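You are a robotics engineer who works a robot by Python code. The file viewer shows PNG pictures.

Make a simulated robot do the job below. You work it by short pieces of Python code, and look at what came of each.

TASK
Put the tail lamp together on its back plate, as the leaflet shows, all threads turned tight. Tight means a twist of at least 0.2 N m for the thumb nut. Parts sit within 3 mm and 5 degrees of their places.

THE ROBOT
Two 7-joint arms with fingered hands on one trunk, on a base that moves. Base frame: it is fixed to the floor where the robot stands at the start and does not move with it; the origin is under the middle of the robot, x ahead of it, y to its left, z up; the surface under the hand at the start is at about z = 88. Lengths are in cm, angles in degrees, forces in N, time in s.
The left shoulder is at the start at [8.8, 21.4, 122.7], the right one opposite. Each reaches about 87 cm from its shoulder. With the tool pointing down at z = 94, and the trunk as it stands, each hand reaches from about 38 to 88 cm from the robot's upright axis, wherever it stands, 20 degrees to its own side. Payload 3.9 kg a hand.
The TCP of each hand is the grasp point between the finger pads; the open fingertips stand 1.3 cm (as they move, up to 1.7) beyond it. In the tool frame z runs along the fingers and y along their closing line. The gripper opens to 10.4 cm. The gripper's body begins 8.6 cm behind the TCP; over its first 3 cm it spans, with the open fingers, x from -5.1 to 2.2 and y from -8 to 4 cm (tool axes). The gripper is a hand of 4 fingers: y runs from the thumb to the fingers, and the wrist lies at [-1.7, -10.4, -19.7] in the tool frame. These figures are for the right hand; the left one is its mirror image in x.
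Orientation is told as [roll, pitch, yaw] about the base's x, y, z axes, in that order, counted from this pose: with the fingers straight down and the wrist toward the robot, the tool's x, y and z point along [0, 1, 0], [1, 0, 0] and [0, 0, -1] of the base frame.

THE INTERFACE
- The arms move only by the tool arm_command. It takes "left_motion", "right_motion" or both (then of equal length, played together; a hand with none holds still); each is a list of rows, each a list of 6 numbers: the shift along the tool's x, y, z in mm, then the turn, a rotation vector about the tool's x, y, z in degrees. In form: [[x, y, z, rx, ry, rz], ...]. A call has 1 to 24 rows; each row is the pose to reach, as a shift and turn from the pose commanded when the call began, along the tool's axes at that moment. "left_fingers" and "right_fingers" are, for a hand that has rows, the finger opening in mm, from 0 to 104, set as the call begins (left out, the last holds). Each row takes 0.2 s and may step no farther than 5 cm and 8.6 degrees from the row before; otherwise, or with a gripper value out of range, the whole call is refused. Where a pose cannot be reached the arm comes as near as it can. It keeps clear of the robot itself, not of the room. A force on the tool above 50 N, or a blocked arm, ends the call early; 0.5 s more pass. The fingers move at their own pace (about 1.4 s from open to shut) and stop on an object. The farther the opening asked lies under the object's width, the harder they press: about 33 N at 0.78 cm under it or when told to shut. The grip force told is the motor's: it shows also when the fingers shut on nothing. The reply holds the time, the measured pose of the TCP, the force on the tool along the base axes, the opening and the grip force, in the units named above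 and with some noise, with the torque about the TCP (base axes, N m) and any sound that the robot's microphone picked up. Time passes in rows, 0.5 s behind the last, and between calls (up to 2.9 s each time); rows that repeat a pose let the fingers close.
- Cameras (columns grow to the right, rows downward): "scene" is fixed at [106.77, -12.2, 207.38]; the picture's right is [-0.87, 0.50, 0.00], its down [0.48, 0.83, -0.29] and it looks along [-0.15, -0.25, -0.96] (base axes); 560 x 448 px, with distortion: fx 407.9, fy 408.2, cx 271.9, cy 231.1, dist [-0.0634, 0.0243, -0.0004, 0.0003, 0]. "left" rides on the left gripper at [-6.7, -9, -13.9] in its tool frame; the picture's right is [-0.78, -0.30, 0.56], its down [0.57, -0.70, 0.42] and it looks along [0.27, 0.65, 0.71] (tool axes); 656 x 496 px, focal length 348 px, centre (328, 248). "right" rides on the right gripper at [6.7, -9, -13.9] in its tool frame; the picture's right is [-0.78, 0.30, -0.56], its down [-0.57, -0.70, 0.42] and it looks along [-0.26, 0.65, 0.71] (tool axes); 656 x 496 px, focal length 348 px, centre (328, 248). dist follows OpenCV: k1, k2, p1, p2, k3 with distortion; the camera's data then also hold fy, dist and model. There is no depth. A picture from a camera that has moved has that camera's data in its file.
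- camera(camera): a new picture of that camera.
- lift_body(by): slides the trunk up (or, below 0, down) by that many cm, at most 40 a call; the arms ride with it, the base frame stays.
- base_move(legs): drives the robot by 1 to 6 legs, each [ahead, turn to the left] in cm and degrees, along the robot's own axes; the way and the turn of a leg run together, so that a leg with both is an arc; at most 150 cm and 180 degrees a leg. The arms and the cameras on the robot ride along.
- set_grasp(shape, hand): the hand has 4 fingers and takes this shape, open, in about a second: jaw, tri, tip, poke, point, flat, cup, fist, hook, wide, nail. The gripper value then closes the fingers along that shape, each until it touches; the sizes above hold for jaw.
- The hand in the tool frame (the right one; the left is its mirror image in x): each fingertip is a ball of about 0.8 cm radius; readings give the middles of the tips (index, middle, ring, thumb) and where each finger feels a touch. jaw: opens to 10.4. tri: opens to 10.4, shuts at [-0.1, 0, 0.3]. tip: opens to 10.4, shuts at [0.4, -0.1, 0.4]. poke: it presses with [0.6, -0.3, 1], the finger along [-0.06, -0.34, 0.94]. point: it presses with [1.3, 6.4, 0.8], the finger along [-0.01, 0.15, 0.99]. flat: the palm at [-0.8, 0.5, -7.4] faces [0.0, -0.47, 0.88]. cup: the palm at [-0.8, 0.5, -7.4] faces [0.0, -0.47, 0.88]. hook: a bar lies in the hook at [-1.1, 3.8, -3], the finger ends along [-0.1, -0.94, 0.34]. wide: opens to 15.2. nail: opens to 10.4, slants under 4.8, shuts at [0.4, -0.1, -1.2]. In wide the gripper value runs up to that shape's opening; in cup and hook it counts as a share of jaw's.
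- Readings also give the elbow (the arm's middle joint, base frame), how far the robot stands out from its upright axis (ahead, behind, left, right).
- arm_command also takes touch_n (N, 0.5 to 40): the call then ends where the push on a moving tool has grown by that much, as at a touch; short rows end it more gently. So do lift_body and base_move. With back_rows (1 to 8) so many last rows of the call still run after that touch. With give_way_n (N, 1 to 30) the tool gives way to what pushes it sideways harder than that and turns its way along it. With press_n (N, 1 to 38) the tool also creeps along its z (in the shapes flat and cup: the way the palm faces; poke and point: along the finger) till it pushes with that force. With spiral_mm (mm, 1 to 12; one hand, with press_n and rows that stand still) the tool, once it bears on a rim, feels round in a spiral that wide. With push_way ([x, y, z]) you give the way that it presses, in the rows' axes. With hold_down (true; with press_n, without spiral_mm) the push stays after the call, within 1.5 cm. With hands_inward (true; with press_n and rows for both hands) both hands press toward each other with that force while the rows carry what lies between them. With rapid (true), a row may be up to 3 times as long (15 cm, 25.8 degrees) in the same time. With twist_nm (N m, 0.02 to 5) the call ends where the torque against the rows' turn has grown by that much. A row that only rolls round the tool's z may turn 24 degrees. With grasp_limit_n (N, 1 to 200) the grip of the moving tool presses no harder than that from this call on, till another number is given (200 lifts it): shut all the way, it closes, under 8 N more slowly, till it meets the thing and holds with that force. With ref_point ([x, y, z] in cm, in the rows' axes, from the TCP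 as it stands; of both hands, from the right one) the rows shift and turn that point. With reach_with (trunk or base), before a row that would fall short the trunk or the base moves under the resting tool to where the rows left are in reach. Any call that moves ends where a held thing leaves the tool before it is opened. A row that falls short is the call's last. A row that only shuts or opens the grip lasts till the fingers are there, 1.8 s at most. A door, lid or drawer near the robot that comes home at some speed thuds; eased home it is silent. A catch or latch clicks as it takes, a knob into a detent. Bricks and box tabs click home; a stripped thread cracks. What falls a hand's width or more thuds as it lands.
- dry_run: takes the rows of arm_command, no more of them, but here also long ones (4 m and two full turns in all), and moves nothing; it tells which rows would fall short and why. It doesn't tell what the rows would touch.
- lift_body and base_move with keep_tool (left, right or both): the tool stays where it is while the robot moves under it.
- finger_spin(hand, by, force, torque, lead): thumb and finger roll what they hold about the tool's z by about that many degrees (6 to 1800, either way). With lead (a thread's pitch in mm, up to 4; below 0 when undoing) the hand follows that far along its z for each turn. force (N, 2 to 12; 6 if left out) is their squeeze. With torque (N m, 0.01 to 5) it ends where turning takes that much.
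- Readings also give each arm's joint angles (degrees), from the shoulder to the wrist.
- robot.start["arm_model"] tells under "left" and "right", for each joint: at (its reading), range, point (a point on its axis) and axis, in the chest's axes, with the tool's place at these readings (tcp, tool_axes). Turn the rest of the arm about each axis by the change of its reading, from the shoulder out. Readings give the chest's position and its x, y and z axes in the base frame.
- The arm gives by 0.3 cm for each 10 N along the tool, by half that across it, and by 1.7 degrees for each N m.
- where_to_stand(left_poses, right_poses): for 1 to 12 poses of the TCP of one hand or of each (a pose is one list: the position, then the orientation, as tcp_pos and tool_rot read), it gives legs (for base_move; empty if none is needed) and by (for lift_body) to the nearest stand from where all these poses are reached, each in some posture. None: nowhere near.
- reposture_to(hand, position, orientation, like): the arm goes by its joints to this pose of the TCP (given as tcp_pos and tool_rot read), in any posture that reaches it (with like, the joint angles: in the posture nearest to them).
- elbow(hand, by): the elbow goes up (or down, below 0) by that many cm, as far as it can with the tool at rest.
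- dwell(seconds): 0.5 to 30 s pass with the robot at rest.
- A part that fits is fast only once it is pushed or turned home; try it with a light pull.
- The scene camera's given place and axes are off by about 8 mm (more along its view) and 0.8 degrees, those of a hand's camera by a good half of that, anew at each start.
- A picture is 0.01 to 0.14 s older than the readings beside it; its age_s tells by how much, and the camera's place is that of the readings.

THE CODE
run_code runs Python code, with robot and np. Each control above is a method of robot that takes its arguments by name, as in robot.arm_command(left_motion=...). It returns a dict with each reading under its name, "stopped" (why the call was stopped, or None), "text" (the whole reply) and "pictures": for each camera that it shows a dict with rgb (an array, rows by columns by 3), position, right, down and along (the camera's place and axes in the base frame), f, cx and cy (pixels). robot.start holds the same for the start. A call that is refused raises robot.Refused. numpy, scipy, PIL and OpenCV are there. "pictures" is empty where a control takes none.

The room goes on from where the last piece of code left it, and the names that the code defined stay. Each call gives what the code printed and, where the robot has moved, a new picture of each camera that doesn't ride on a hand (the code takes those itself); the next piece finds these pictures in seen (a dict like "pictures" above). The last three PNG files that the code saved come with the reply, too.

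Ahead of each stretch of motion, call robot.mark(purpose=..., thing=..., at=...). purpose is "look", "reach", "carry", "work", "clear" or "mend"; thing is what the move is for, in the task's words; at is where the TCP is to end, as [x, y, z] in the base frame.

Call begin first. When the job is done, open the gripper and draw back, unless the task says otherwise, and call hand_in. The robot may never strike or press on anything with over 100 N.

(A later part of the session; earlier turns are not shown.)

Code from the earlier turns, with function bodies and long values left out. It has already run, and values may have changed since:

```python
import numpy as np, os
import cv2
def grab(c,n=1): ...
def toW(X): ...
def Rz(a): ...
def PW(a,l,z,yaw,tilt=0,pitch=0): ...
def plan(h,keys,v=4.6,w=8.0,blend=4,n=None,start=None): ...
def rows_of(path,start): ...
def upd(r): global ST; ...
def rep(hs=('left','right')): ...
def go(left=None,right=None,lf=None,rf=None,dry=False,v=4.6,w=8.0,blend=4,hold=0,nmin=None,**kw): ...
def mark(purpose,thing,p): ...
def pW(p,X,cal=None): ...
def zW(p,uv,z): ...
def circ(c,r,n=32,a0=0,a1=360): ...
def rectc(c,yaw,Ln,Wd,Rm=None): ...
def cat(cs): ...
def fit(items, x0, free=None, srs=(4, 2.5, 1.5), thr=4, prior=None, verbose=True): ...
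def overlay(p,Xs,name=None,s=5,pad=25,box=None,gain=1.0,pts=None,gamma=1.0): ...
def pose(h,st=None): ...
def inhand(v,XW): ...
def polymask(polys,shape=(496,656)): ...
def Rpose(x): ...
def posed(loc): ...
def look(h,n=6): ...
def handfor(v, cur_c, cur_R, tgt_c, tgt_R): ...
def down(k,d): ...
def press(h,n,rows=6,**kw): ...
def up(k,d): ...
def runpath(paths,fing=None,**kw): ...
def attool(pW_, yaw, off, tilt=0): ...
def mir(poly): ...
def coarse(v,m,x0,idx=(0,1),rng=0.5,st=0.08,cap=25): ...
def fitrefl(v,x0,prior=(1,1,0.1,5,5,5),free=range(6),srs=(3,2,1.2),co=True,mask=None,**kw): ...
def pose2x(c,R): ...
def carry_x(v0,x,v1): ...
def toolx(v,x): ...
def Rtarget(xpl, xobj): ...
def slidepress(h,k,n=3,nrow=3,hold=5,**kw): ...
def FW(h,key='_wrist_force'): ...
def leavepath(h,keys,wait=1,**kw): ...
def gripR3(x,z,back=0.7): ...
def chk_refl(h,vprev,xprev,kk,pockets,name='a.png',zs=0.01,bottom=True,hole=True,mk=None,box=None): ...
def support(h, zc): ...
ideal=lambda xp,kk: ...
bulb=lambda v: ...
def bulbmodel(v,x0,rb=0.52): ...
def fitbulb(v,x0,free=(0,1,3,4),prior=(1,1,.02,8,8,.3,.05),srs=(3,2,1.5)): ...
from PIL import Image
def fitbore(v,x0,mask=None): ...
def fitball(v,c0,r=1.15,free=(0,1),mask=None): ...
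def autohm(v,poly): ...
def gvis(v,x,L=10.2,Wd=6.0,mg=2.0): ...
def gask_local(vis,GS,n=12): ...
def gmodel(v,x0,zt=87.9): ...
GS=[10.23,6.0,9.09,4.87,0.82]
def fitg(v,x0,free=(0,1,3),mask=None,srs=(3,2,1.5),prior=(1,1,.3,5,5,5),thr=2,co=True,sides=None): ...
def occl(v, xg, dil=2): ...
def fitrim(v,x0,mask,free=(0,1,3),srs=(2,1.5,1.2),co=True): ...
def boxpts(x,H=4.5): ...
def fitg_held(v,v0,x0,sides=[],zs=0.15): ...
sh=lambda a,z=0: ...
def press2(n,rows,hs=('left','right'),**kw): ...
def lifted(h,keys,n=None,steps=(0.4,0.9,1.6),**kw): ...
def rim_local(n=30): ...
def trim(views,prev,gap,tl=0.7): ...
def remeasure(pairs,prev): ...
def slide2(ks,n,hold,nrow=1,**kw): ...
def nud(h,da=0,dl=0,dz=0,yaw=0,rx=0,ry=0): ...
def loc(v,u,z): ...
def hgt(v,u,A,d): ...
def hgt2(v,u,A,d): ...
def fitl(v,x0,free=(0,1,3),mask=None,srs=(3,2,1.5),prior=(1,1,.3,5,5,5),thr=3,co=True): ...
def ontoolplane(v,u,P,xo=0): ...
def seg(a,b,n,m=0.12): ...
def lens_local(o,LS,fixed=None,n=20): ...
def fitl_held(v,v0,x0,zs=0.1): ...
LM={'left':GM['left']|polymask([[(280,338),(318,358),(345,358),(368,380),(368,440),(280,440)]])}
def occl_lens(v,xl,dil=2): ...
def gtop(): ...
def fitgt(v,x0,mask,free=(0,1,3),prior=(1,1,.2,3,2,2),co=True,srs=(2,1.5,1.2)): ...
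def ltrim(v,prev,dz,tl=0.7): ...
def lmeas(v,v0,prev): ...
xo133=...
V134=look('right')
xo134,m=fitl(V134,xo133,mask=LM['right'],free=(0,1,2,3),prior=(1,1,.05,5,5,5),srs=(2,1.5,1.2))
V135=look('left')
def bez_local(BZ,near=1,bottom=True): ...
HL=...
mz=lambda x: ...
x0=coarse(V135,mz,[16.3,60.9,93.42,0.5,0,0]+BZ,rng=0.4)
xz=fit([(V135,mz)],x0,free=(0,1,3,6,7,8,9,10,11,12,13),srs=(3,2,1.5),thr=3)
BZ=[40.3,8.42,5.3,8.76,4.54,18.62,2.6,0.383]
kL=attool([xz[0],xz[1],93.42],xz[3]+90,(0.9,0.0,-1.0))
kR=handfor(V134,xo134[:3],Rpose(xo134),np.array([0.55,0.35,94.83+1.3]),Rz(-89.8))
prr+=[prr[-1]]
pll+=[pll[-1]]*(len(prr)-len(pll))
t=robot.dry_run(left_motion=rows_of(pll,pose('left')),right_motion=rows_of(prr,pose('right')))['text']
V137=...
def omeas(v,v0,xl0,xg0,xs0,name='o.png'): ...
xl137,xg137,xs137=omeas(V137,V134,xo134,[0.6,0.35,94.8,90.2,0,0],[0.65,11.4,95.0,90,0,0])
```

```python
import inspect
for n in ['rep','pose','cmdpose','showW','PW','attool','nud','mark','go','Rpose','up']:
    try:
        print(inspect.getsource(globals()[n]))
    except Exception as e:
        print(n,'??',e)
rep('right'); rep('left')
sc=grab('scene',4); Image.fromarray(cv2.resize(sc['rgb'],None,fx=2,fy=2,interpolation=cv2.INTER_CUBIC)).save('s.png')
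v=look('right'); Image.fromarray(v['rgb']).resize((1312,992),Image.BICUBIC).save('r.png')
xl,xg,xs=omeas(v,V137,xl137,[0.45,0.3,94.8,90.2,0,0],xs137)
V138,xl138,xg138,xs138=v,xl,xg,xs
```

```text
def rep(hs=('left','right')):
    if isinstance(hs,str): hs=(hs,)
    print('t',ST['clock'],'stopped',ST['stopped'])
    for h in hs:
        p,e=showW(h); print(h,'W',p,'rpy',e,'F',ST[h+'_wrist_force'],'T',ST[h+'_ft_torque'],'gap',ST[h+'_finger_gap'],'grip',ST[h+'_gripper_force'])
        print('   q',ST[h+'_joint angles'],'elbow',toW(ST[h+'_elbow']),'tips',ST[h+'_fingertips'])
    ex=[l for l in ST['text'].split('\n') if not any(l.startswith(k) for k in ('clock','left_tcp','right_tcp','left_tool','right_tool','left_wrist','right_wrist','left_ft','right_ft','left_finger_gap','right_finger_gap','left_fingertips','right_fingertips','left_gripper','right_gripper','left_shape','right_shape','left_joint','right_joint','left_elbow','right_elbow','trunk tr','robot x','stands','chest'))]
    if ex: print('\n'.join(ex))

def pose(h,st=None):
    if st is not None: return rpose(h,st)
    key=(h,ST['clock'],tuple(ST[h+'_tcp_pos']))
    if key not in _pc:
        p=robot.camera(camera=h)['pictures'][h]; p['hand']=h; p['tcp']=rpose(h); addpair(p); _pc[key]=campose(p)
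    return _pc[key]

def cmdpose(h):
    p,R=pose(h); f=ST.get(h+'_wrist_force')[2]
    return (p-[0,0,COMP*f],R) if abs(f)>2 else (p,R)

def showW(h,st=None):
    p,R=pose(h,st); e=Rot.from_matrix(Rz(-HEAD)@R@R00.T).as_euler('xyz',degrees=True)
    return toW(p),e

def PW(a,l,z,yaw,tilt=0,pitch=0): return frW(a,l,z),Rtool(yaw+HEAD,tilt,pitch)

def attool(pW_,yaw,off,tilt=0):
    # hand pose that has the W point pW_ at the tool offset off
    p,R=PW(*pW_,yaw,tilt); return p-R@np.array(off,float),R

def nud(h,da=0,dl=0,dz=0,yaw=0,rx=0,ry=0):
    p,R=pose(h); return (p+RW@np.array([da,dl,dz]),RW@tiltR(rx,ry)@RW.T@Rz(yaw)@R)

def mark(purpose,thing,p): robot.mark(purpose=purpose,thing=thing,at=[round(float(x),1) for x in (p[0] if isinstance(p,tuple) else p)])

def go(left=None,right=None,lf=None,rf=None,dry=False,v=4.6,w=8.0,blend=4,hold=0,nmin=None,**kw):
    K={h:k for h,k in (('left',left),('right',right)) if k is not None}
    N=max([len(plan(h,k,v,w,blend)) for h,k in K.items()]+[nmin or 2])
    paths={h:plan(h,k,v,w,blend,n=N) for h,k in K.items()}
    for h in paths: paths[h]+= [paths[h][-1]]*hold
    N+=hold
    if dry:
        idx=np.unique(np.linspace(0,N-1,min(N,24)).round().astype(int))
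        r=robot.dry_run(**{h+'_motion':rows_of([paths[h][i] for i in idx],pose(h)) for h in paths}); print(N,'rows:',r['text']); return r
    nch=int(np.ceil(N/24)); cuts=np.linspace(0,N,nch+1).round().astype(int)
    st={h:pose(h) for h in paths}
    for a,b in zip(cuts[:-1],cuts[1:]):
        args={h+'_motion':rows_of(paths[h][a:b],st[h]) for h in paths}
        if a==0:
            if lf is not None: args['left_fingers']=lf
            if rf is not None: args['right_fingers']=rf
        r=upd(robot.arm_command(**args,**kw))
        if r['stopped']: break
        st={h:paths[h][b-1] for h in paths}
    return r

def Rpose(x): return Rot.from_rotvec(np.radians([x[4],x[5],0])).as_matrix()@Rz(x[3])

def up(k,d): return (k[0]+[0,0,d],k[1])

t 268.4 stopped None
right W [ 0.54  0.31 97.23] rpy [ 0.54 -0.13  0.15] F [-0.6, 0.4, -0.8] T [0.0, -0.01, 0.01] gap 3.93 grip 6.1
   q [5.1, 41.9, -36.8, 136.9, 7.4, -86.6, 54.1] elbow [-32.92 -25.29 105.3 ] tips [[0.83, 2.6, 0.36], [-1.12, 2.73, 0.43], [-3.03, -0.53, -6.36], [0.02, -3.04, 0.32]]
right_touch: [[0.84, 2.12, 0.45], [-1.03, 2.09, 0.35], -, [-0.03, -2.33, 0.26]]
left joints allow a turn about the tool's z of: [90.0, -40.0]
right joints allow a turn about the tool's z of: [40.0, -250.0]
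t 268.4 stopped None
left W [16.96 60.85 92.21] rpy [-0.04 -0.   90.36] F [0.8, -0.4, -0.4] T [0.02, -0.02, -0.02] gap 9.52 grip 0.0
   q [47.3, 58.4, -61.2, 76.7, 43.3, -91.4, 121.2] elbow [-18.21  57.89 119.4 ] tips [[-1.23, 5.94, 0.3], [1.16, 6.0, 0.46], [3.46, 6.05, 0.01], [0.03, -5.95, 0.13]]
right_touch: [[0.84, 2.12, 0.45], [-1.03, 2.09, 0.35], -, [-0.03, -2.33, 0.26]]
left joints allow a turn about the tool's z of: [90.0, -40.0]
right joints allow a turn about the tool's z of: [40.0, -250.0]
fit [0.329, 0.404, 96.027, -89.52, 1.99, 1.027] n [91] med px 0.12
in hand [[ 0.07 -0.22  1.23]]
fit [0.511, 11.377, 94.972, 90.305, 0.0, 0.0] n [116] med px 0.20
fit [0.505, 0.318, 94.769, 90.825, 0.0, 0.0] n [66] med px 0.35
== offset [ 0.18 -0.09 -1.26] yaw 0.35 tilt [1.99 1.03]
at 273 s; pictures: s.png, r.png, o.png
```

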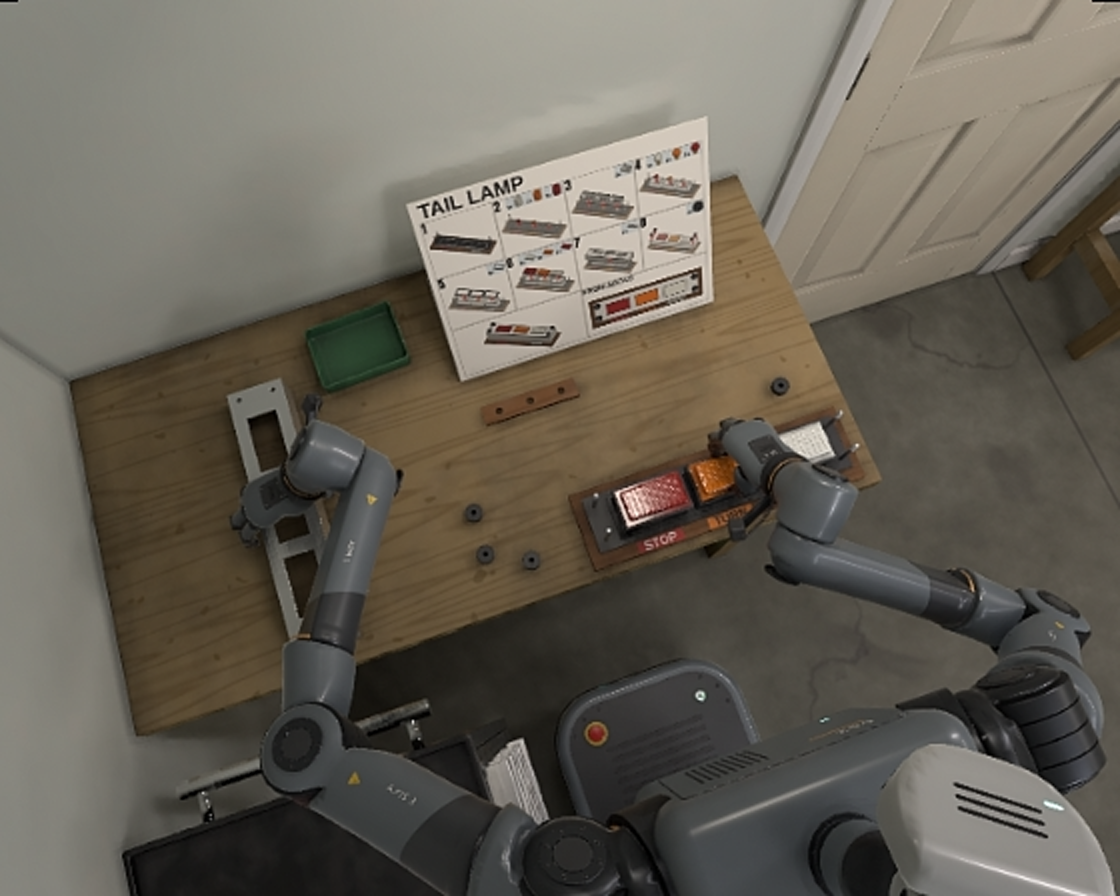

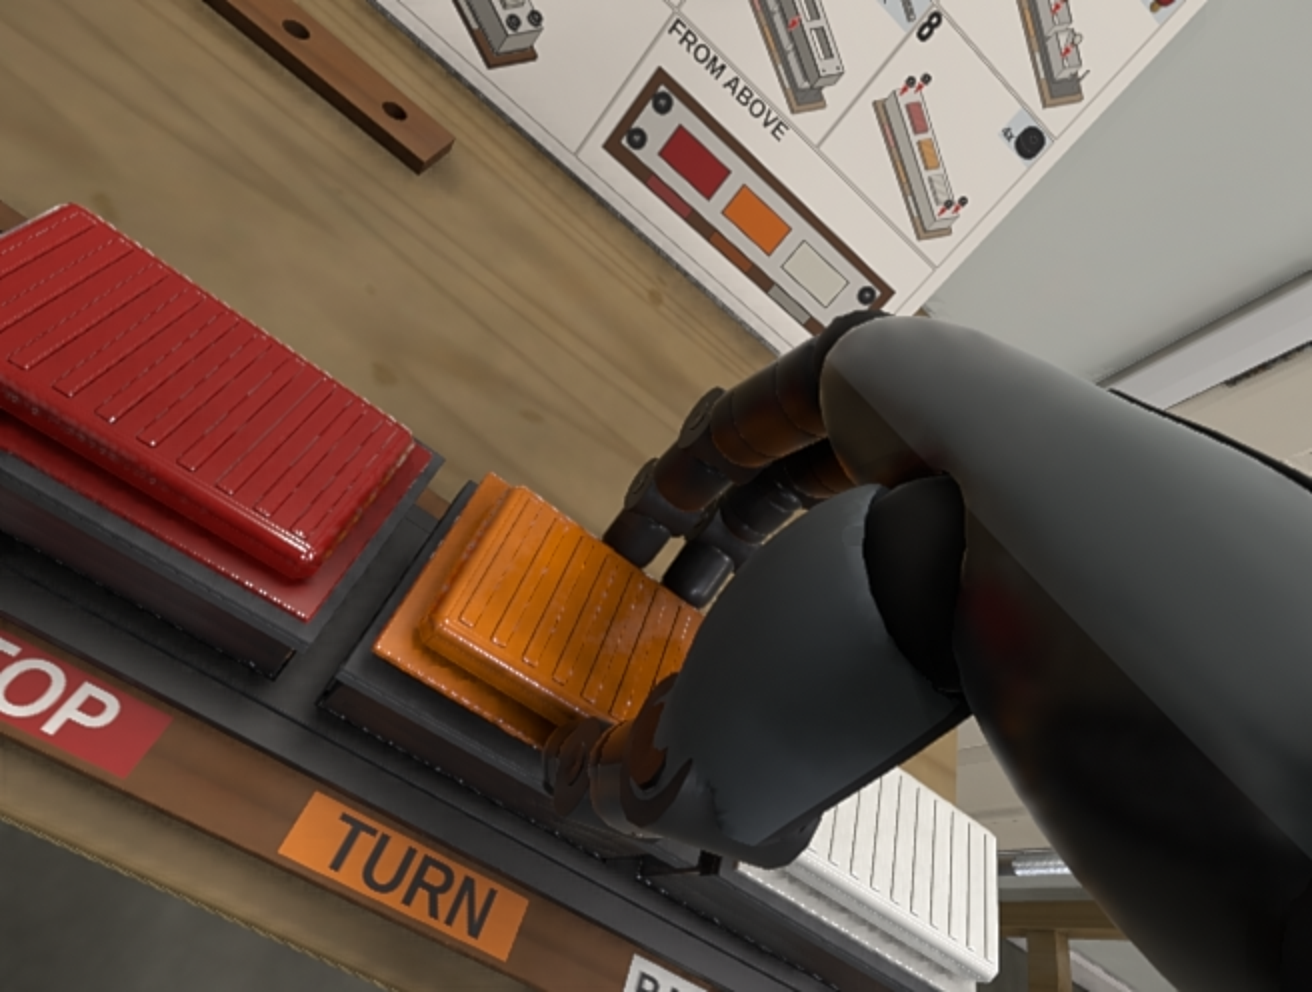

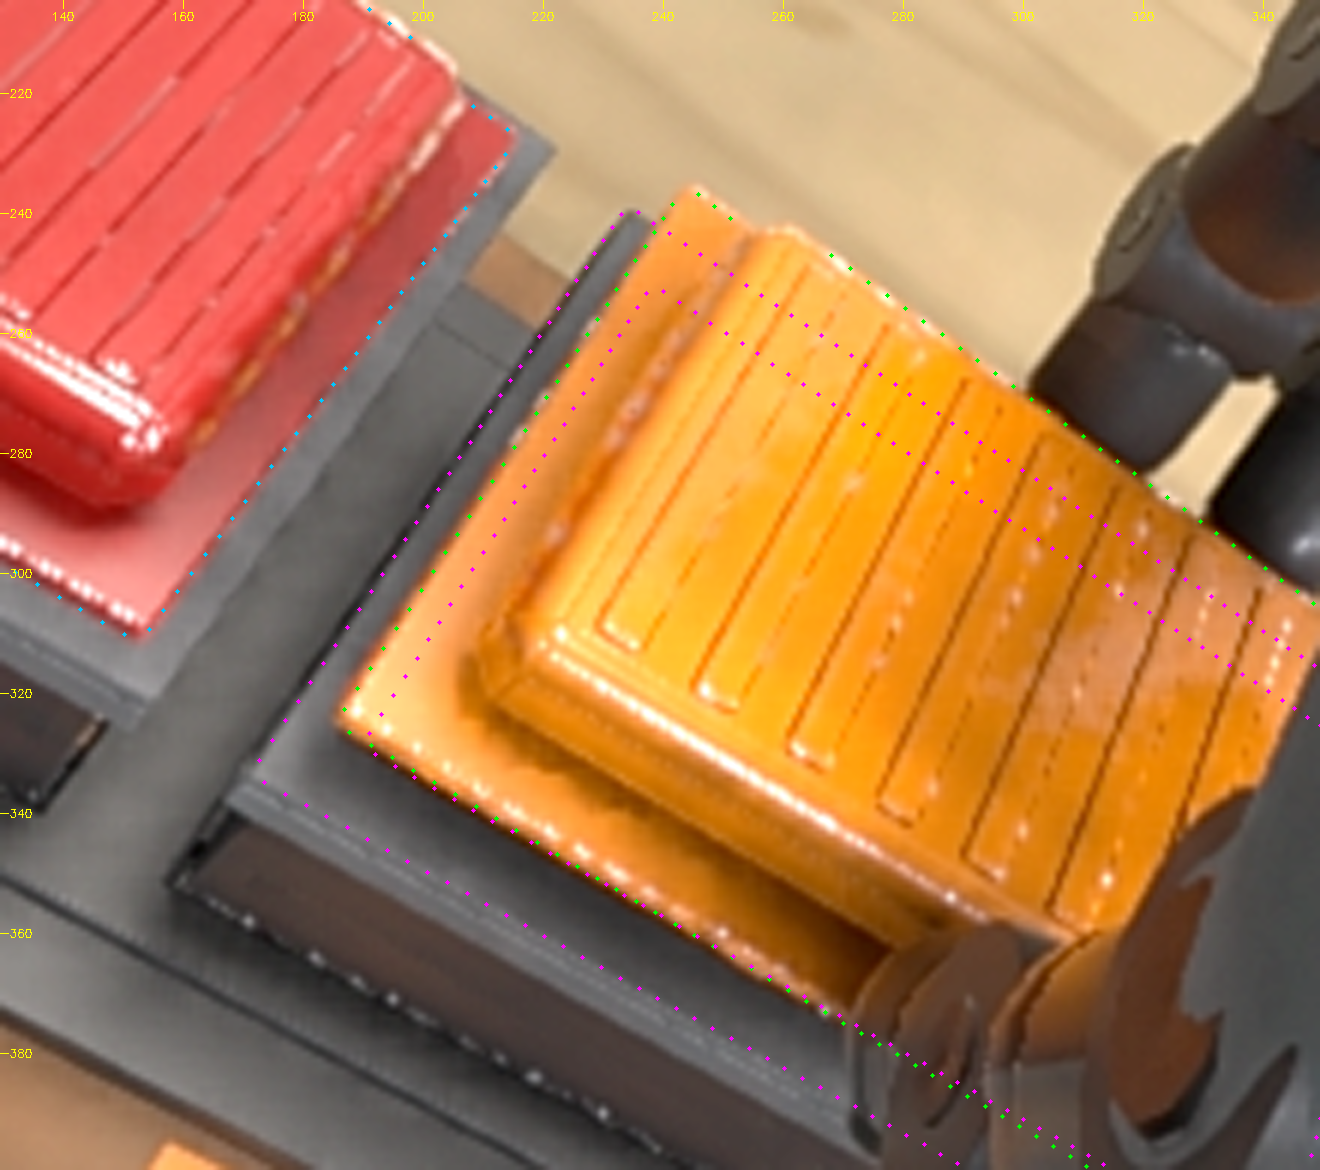

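```python
xl=xl138
k=handfor(V138,xl[:3],Rpose(xl),[0.47,0.31,95.7],Rpose([0,0,0,-89.75,0.4,0.2]))
mark('carry','orange lens',k)
go(right=[k],nmin=3,hold=1); rep('right')
v=look('right')
xl,xg,xs=omeas(v,V138,xl138,[0.47,0.32,94.8,90.3,0,0],xs138)
V139,xl139,xg139,xs139=v,xl,xg,xs
```

```text
t 273.7 stopped None
right W [ 0.85  0.24 96.98] rpy [-1.26 -0.84  0.17] F [0.5, -0.4, 0.0] T [0.05, -0.01, -0.02] gap 3.93 grip 6.0
   q [5.7, 42.0, -38.3, 136.2, 5.4, -86.9, 54.0] elbow [-32.85 -25.24 105.5 ] tips [[0.83, 2.6, 0.36], [-1.12, 2.73, 0.43], [-3.03, -0.53, -6.36], [0.02, -3.04, 0.32]]
right_touch: [[0.89, 2.1, 0.37], [-1.04, 2.14, 0.4], -, [0.03, -2.33, 0.25]]
right joints allow a turn about the tool's z of: [40.0, -260.0]
fit [0.646, 0.279, 95.744, -89.456, 0.422, 0.394] n [88] med px 0.12
in hand [[ 0.07 -0.21  1.24]]
fit [0.643, 11.419, 95.017, 90.282, 0.0, 0.0] n [109] med px 0.12
fit [0.355, 0.379, 95.102, 90.262, 0.0, 0.0] n [74] med px 0.12
== offset [-0.29  0.1  -0.64] yaw -0.28 tilt [0.42 0.39]
at 274 s; pictures: scene, o.png
```

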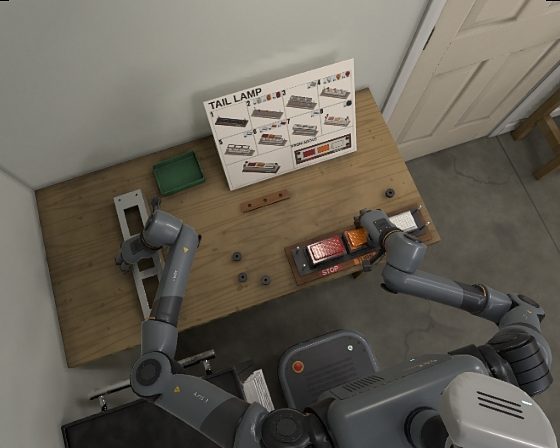

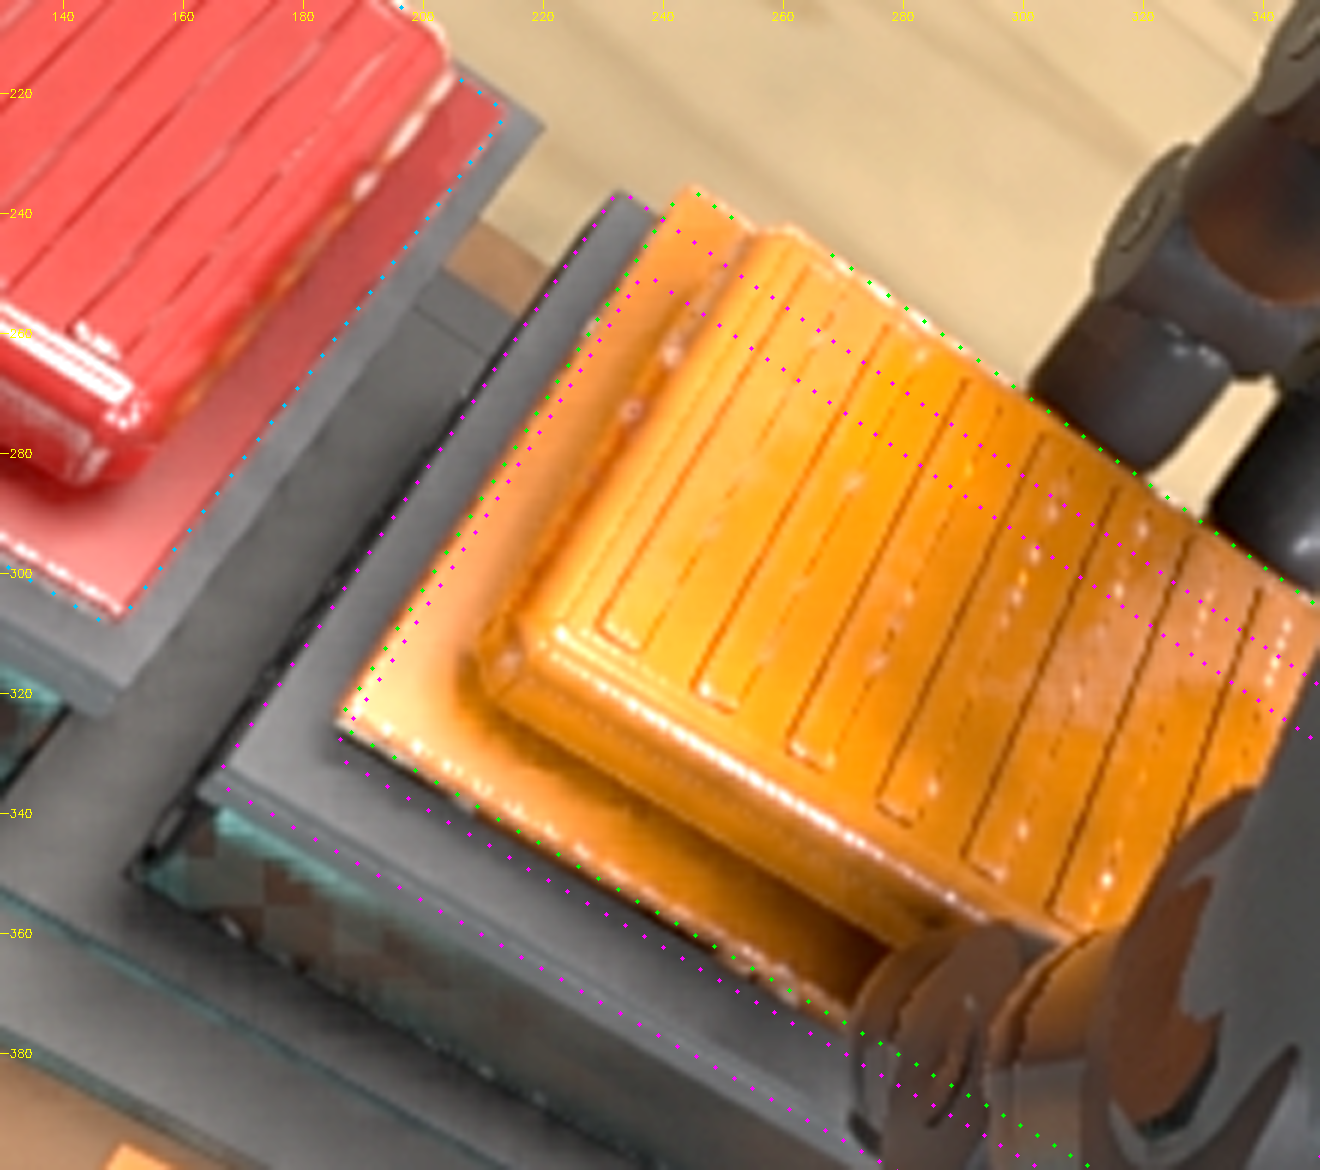

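```python
print(GS)
v=V139
for z in (94.75,94.85):
    print(z,[np.round(zW(v,p,z),2).tolist() for p in [(233,235.7),(166.3,332.7),(220,225.3),(151.5,321)]])
overlay(v,[np.zeros((1,3))],'o.png',s=14,box=(135,300,200,360),gain=2.6,gamma=1.0)
overlay(v,[np.zeros((1,3))],'o2.png',s=14,box=(195,210,260,265),gain=1.8,gamma=1.0)
```

```text
[10.23, 6.0, 9.09, 4.87, 0.82]
94.75 [[3.61, 5.48, 94.75], [-2.46, 5.45, 94.75], [3.67, 6.33, 94.75], [-2.35, 6.22, 94.75]]
94.85 [[3.54, 5.48, 94.85], [-2.49, 5.46, 94.85], [3.6, 6.34, 94.85], [-2.38, 6.23, 94.85]]
at 274 s; pictures: o.png, o2.png
```

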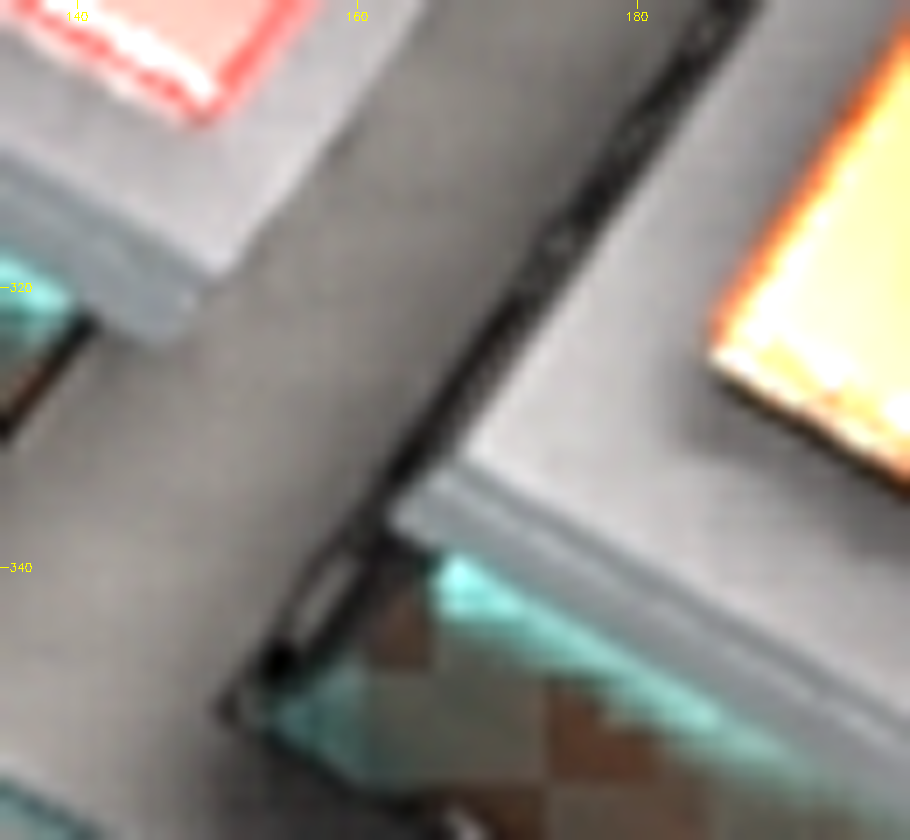

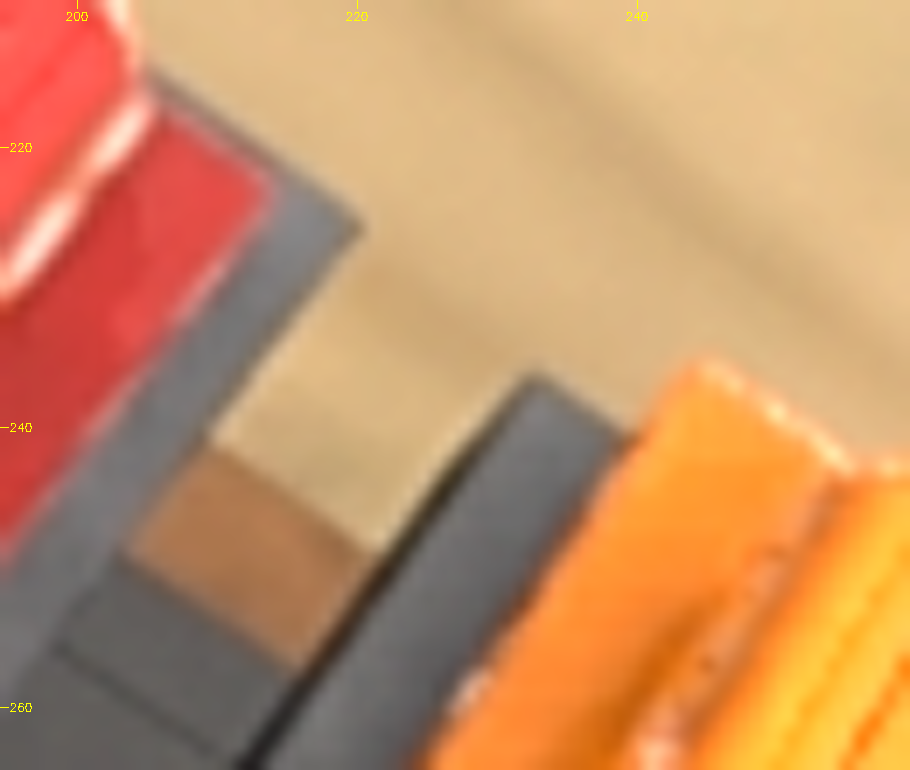

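```python
k=nud('right',-0.04,0.04,-0.2)
mark('carry','orange lens',down(k,0.6) if 'down' in globals() else k)
slide2({'right':k},4,6); rep('right')
v=look('right')
xl,xg,xs=omeas(v,V139,xl139,[0.56,0.33,94.82,90.3,0,0],xs139)
V140,xl140,xg140,xs140=v,xl,xg,xs
```

```text
t 275.9 stopped None
right W [ 0.82  0.24 96.8 ] rpy [-1.13 -0.99  0.23] F [-0.2, 0.3, 3.2] T [-0.05, 0.01, -0.01] gap 3.94 grip 5.9
   q [5.5, 42.0, -38.5, 135.9, 4.9, -86.2, 54.1] elbow [-32.5  -24.9  105.57] tips [[0.83, 2.6, 0.36], [-1.1, 2.66, 0.25], [-3.03, -0.53, -6.36], [0.02, -3.04, 0.32]]
left_mean force: [-0.07, -0.13, 0.28]
right_mean force: [-0.95, -0.03, 3.99]
right_touch: [[0.86, 1.96, 0.42], [-0.92, 2.18, 0.73], -, [-0.03, -2.38, 0.28]]
right joints allow a turn about the tool's z of: [60.0, -260.0]
fit [0.664, 0.28, 95.561, -89.729, 1.372, 0.136] n [90] med px 0.23
in hand [[ 0.07 -0.19  1.23]]
fit [0.749, 11.366, 94.868, 90.263, 0.0, 0.0] n [100] med px 0.13
fit [0.596, 0.326, 94.814, 90.521, 0.0, 0.0] n [69] med px 0.23
== offset [-0.07  0.05 -0.75] yaw 0.25 tilt [1.37 0.14]
at 276 s; pictures: scene, o.png
```

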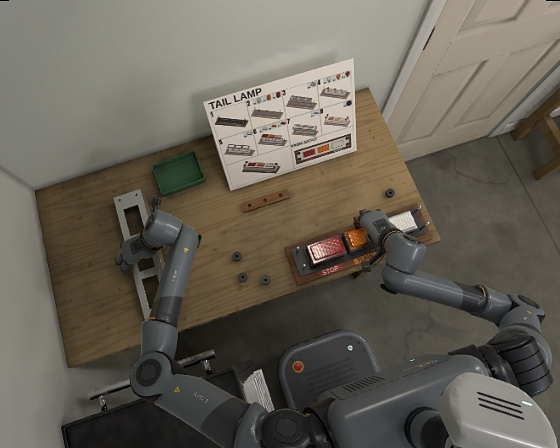

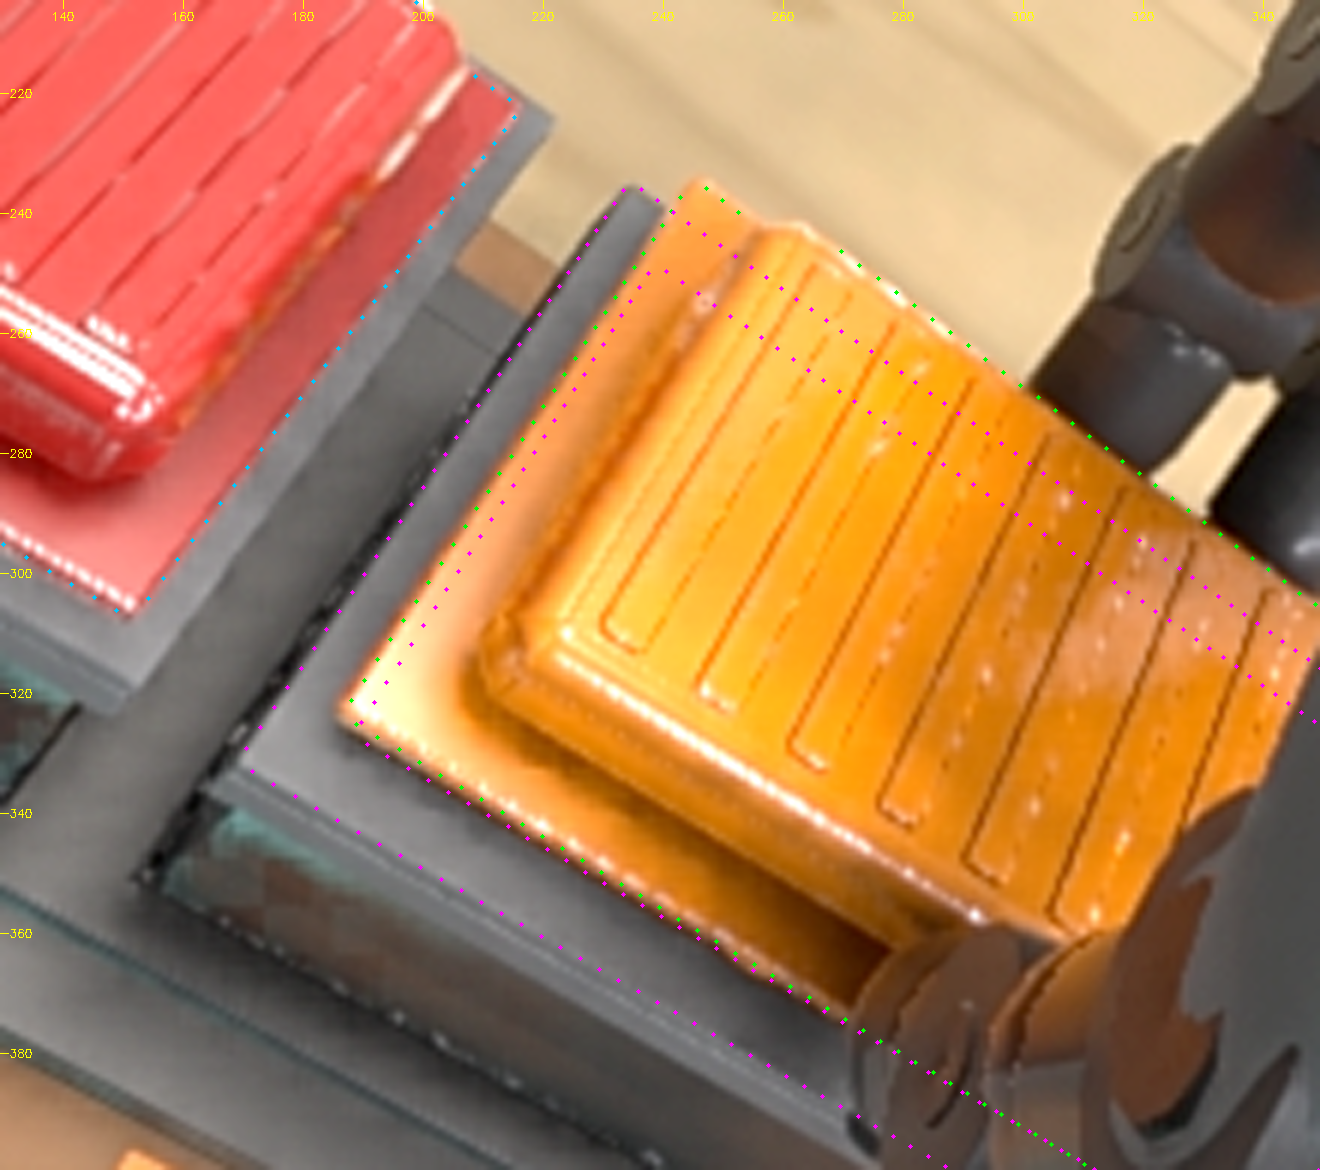

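```python
k=nud('right',-0.16,0.05,0.0)
mark('work','orange lens',down(k,0.55))
slide2({'right':k},3,6,nrow=2); rep('right')
v=look('right')
xl,xg,xs=omeas(v,V140,xl140,[0.58,0.33,94.82,90.3,0,0],xs140)
V141,xl141,xg141,xs141=v,xl,xg,xs
```

```text
t 278.2 stopped None
right W [ 0.73  0.28 96.5 ] rpy [-1.19 -0.72  0.27] F [-0.3, 0.0, 3.2] T [0.11, -0.05, -0.01] gap 3.95 grip 5.8
   q [5.1, 41.9, -38.8, 135.7, 4.7, -86.0, 54.2] elbow [-32.79 -25.13 105.78] tips [[0.83, 2.6, 0.36], [-1.04, 2.74, 0.34], [-3.03, -0.53, -6.36], [0.02, -3.04, 0.32]]
left_mean force: [-0.06, 0.01, -0.2]
right_mean force: [-0.12, 0.06, 1.38]
right_touch: [[0.84, 2.08, 0.34], [-1.09, 2.09, 0.44], -, [0.01, -2.27, 0.2]]
right joints allow a turn about the tool's z of: [60.0, -260.0]
fit [0.599, 0.317, 95.212, -89.73, 1.485, 1.601] n [91] med px 0.24
in hand [[ 0.06 -0.15  1.29]]
fit [0.915, 11.384, 94.841, 90.457, 0.0, 0.0] n [116] med px 0.11
fit [0.618, 0.337, 94.821, 90.922, 0.0, 0.0] n [61] med px 0.30
== offset [ 0.02  0.02 -0.39] yaw 0.65 tilt [1.48 1.6 ]
at 279 s; pictures: scene, o.png
```

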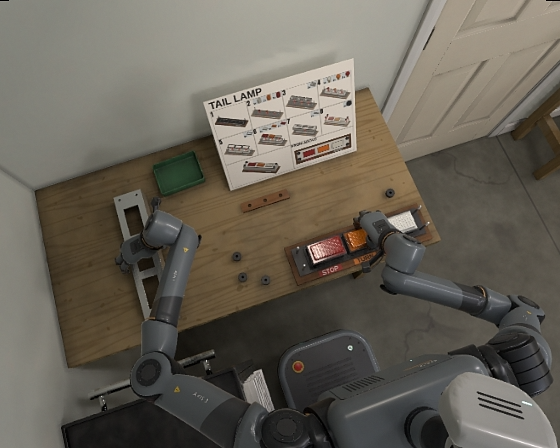

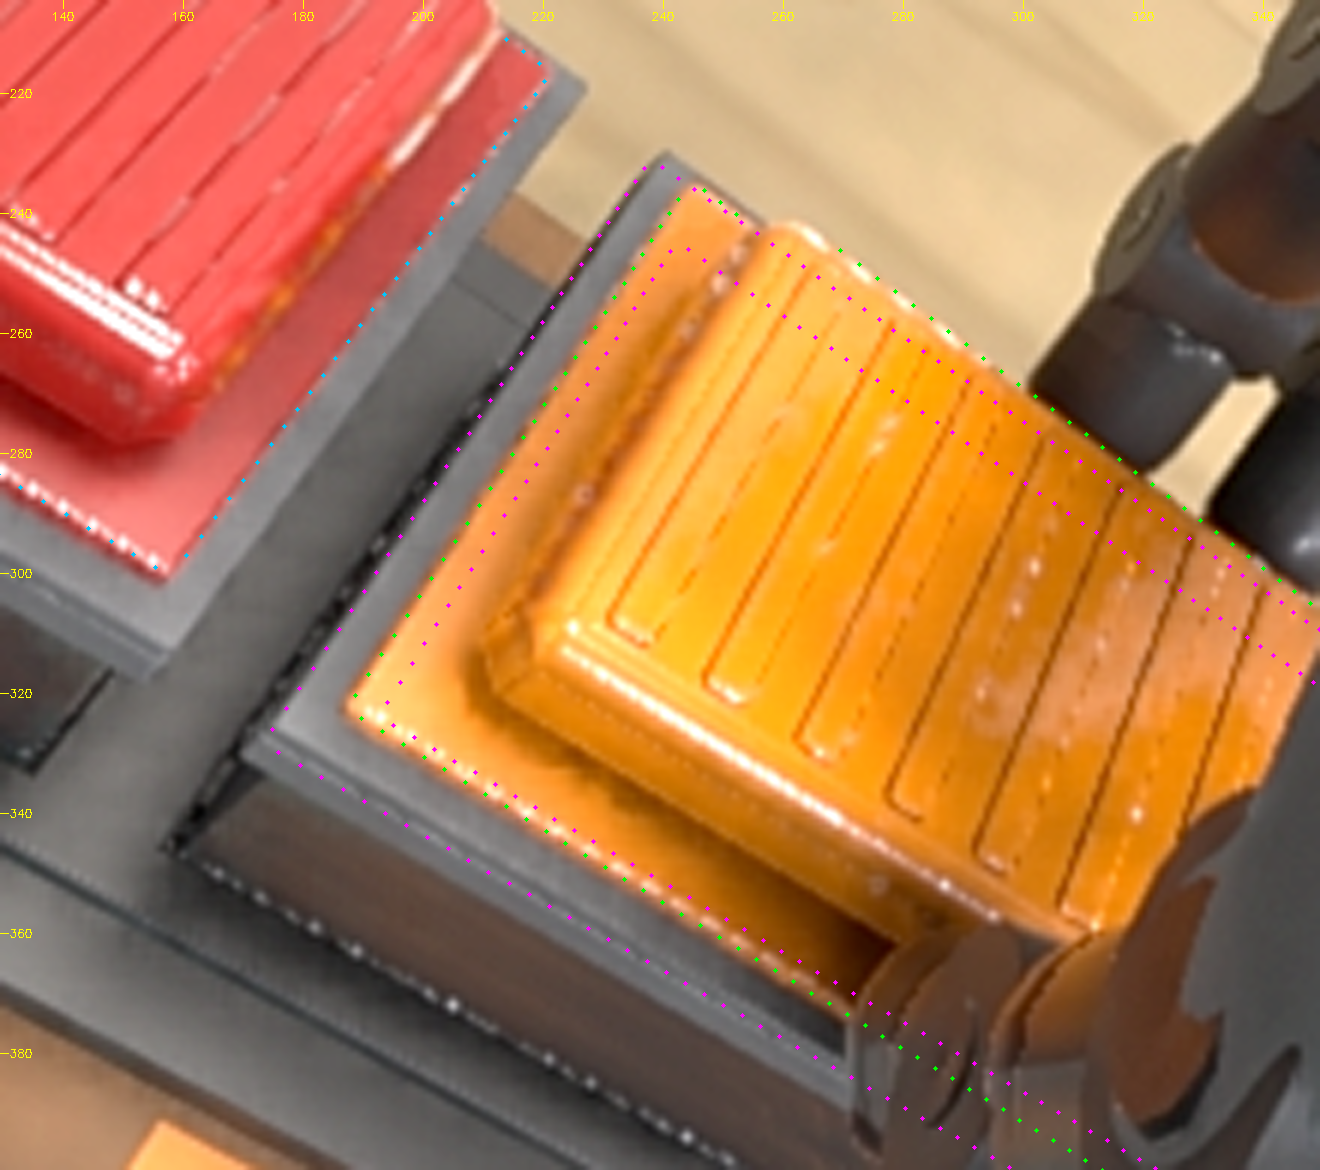

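```python
mark('work','orange lens',down(pose('right'),0.35))
press('right',8,rows=7); rep('right')
v=look('right')
xl,xg,xs=omeas(v,V141,xl141,[0.7,0.33,94.75,90.3,0,0],xs141)
V142,xl142,xg142,xs142=v,xl,xg,xs
```

```text
t 280.3 stopped None
right W [ 0.72  0.28 96.32] rpy [-1.2  -1.01  0.31] F [0.1, -0.4, 7.8] T [0.06, -0.03, -0.04] gap 3.95 grip 6.6
   q [5.0, 41.9, -38.9, 135.5, 4.3, -85.6, 54.3] elbow [-32.79 -25.13 105.78] tips [[0.83, 2.6, 0.36], [-1.08, 2.71, 0.26], [-3.03, -0.53, -6.36], [0.02, -3.04, 0.32]]
left_mean force: [-0.08, 0.13, 0.03]
right_mean force: [-0.49, 0.54, 6.16]
right_touch: [[0.9, 2.01, 0.39], [-1.0, 2.21, 0.62], -, [0.02, -2.41, 0.26]]
right joints allow a turn about the tool's z of: [60.0, -260.0]
fit [0.609, 0.288, 95.053, -89.725, 1.327, 1.325] n [91] med px 0.18
in hand [[ 0.04 -0.13  1.27]]
fit [0.851, 11.362, 94.769, 90.568, 0.0, 0.0] n [118] med px 0.21
fit [0.63, 0.315, 94.853, 90.529, 0.0, 0.0] n [67] med px 0.24
== offset [ 0.02  0.03 -0.2 ] yaw 0.25 tilt [1.33 1.33]
at 281 s; pictures: scene, o.png
```

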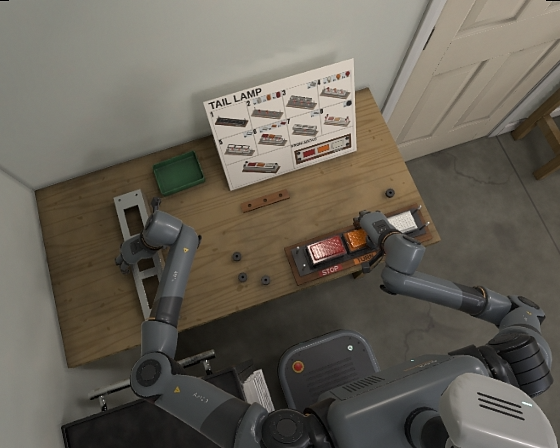

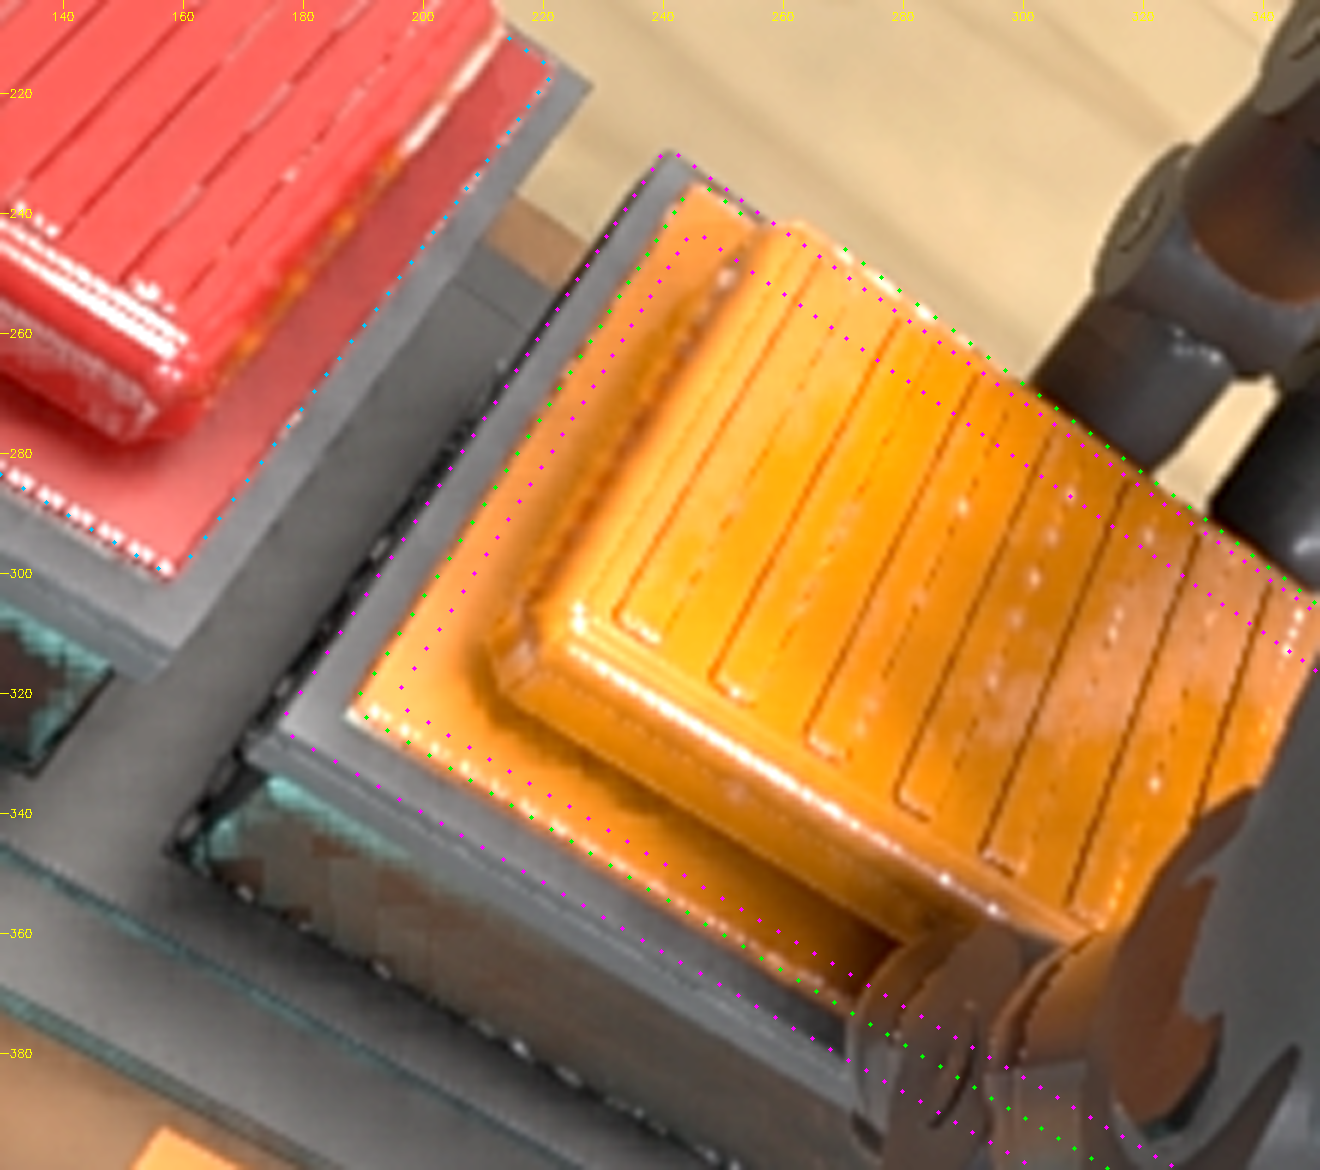

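```python
kD=PW(10.5,-15.0,98.5,80)
p0=pose('right')
path=leavepath('right',[up(p0,4.0),PW(6,-7,101,40),kD],wait=2,blend=3)
print(len(path))
r=robot.dry_run(right_motion=rows_of(path,pose('right'))); print(r['text'])
mark('clear','orange lens',kD)
runpath({'right':path,'left':[pose('left')]},{'right':56,'left':78},grasp_limit_n=200); rep()
```

```text
14
every row is in reach
right fingertips at the last pose, as now bent (base frame): [[56.1, -33.3, 98.2], [55.5, -35.2, 98.3], [51.8, -35.9, 105.0], [50.6, -32.2, 98.3]]
t 286.0 stopped None
left W [17.1  60.9  92.22] rpy [-0.09 -0.17 90.29] F [-1.3, 1.1, 0.4] T [-0.02, -0.06, -0.05] gap 8.18 grip 15.1
   q [47.3, 58.4, -61.2, 76.8, 43.2, -91.4, 121.3] elbow [-18.21  57.89 119.4 ] tips [[-1.03, 4.74, 0.38], [1.16, 4.82, 0.36], [3.34, 4.84, 0.07], [-0.05, -4.72, 0.28]]
right W [ 10.46 -14.97  98.69] rpy [ 0.31 -0.41 79.88] F [0.6, 0.7, 0.0] T [0.01, 0.03, -0.03] gap 5.51 grip 0.1
   q [25.1, 55.7, -14.0, 94.4, 92.8, -84.6, -57.8] elbow [-24.51 -29.8  114.65] tips [[1.04, 3.47, 0.4], [-1.12, 3.51, 0.36], [-3.01, -0.74, -5.38], [-0.08, -3.67, 0.32]]
left_touch: [[-1.06, 4.2, 0.41], [1.15, 4.21, 0.36], [3.35, 4.21, -0.03], [-0.08, -4.11, -0.23]]
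left joints allow a turn about the tool's z of: [90.0, -40.0]
right joints allow a turn about the tool's z of: [150.0, -130.0]
at 286 s; pictures: scene
```

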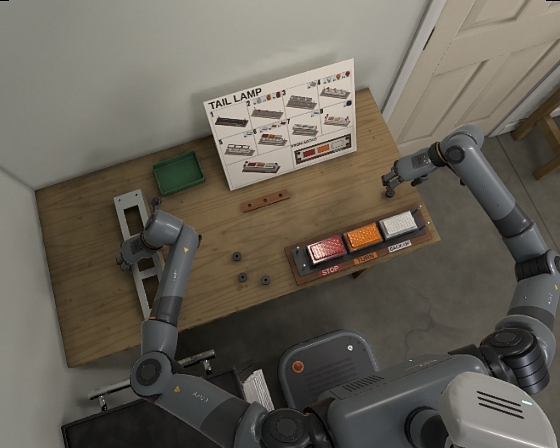

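```python
mark('reach','thumb nut',PW(11.8,-14.6,89.5,80))
upd(robot.set_grasp(shape='tip',hand='right')); rep()
V143=look('right'); V144=look('left')
Image.fromarray(V143['rgb']).resize((1312,992),Image.BICUBIC).save('r.png')
Image.fromarray(V144['rgb']).resize((1312,992),Image.BICUBIC).save('l.png')
u=pW(V143,np.array([[11.78,-14.63,89.2]]))[0]; print(u)
overlay(V143,[np.array([[11.78,-14.63,89.59]])],'o.png',s=14,box=(int(u[0])-35,int(u[1])-35,int(u[0])+35,int(u[1])+35),gain=2.2,gamma=0.8)
```

```text
t 286.9 stopped None
left W [17.09 60.89 92.23] rpy [-0.1  -0.15 90.27] F [-0.3, -0.2, -0.7] T [0.0, -0.07, -0.07] gap 8.18 grip 14.7
   q [47.3, 58.4, -61.2, 76.8, 43.2, -91.4, 121.3] elbow [-18.21  57.89 119.4 ] tips [[-1.03, 4.74, 0.38], [1.16, 4.82, 0.36], [3.34, 4.84, 0.07], [-0.05, -4.72, 0.28]]
right W [ 10.39 -14.9   98.58] rpy [ 0.18 -0.18 79.65] F [1.0, -0.2, -0.6] T [-0.02, 0.03, 0.01] gap 9.73 grip 0.1
   q [25.0, 55.8, -14.0, 94.7, 92.6, -84.5, -57.5] elbow [-24.67 -29.69 114.28] tips [[1.17, 5.82, 0.34], [-1.09, -0.35, -4.05], [-3.01, -0.74, -5.38], [-0.06, -5.86, 0.15]]
left_touch: [[-1.13, 4.21, 0.4], [1.03, 4.15, 0.41], [3.34, 4.19, -0.01], [-0.04, -4.23, -0.14]]
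[259.37 359.36]
at 288 s; pictures: scene, r.png, l.png, o.png
```

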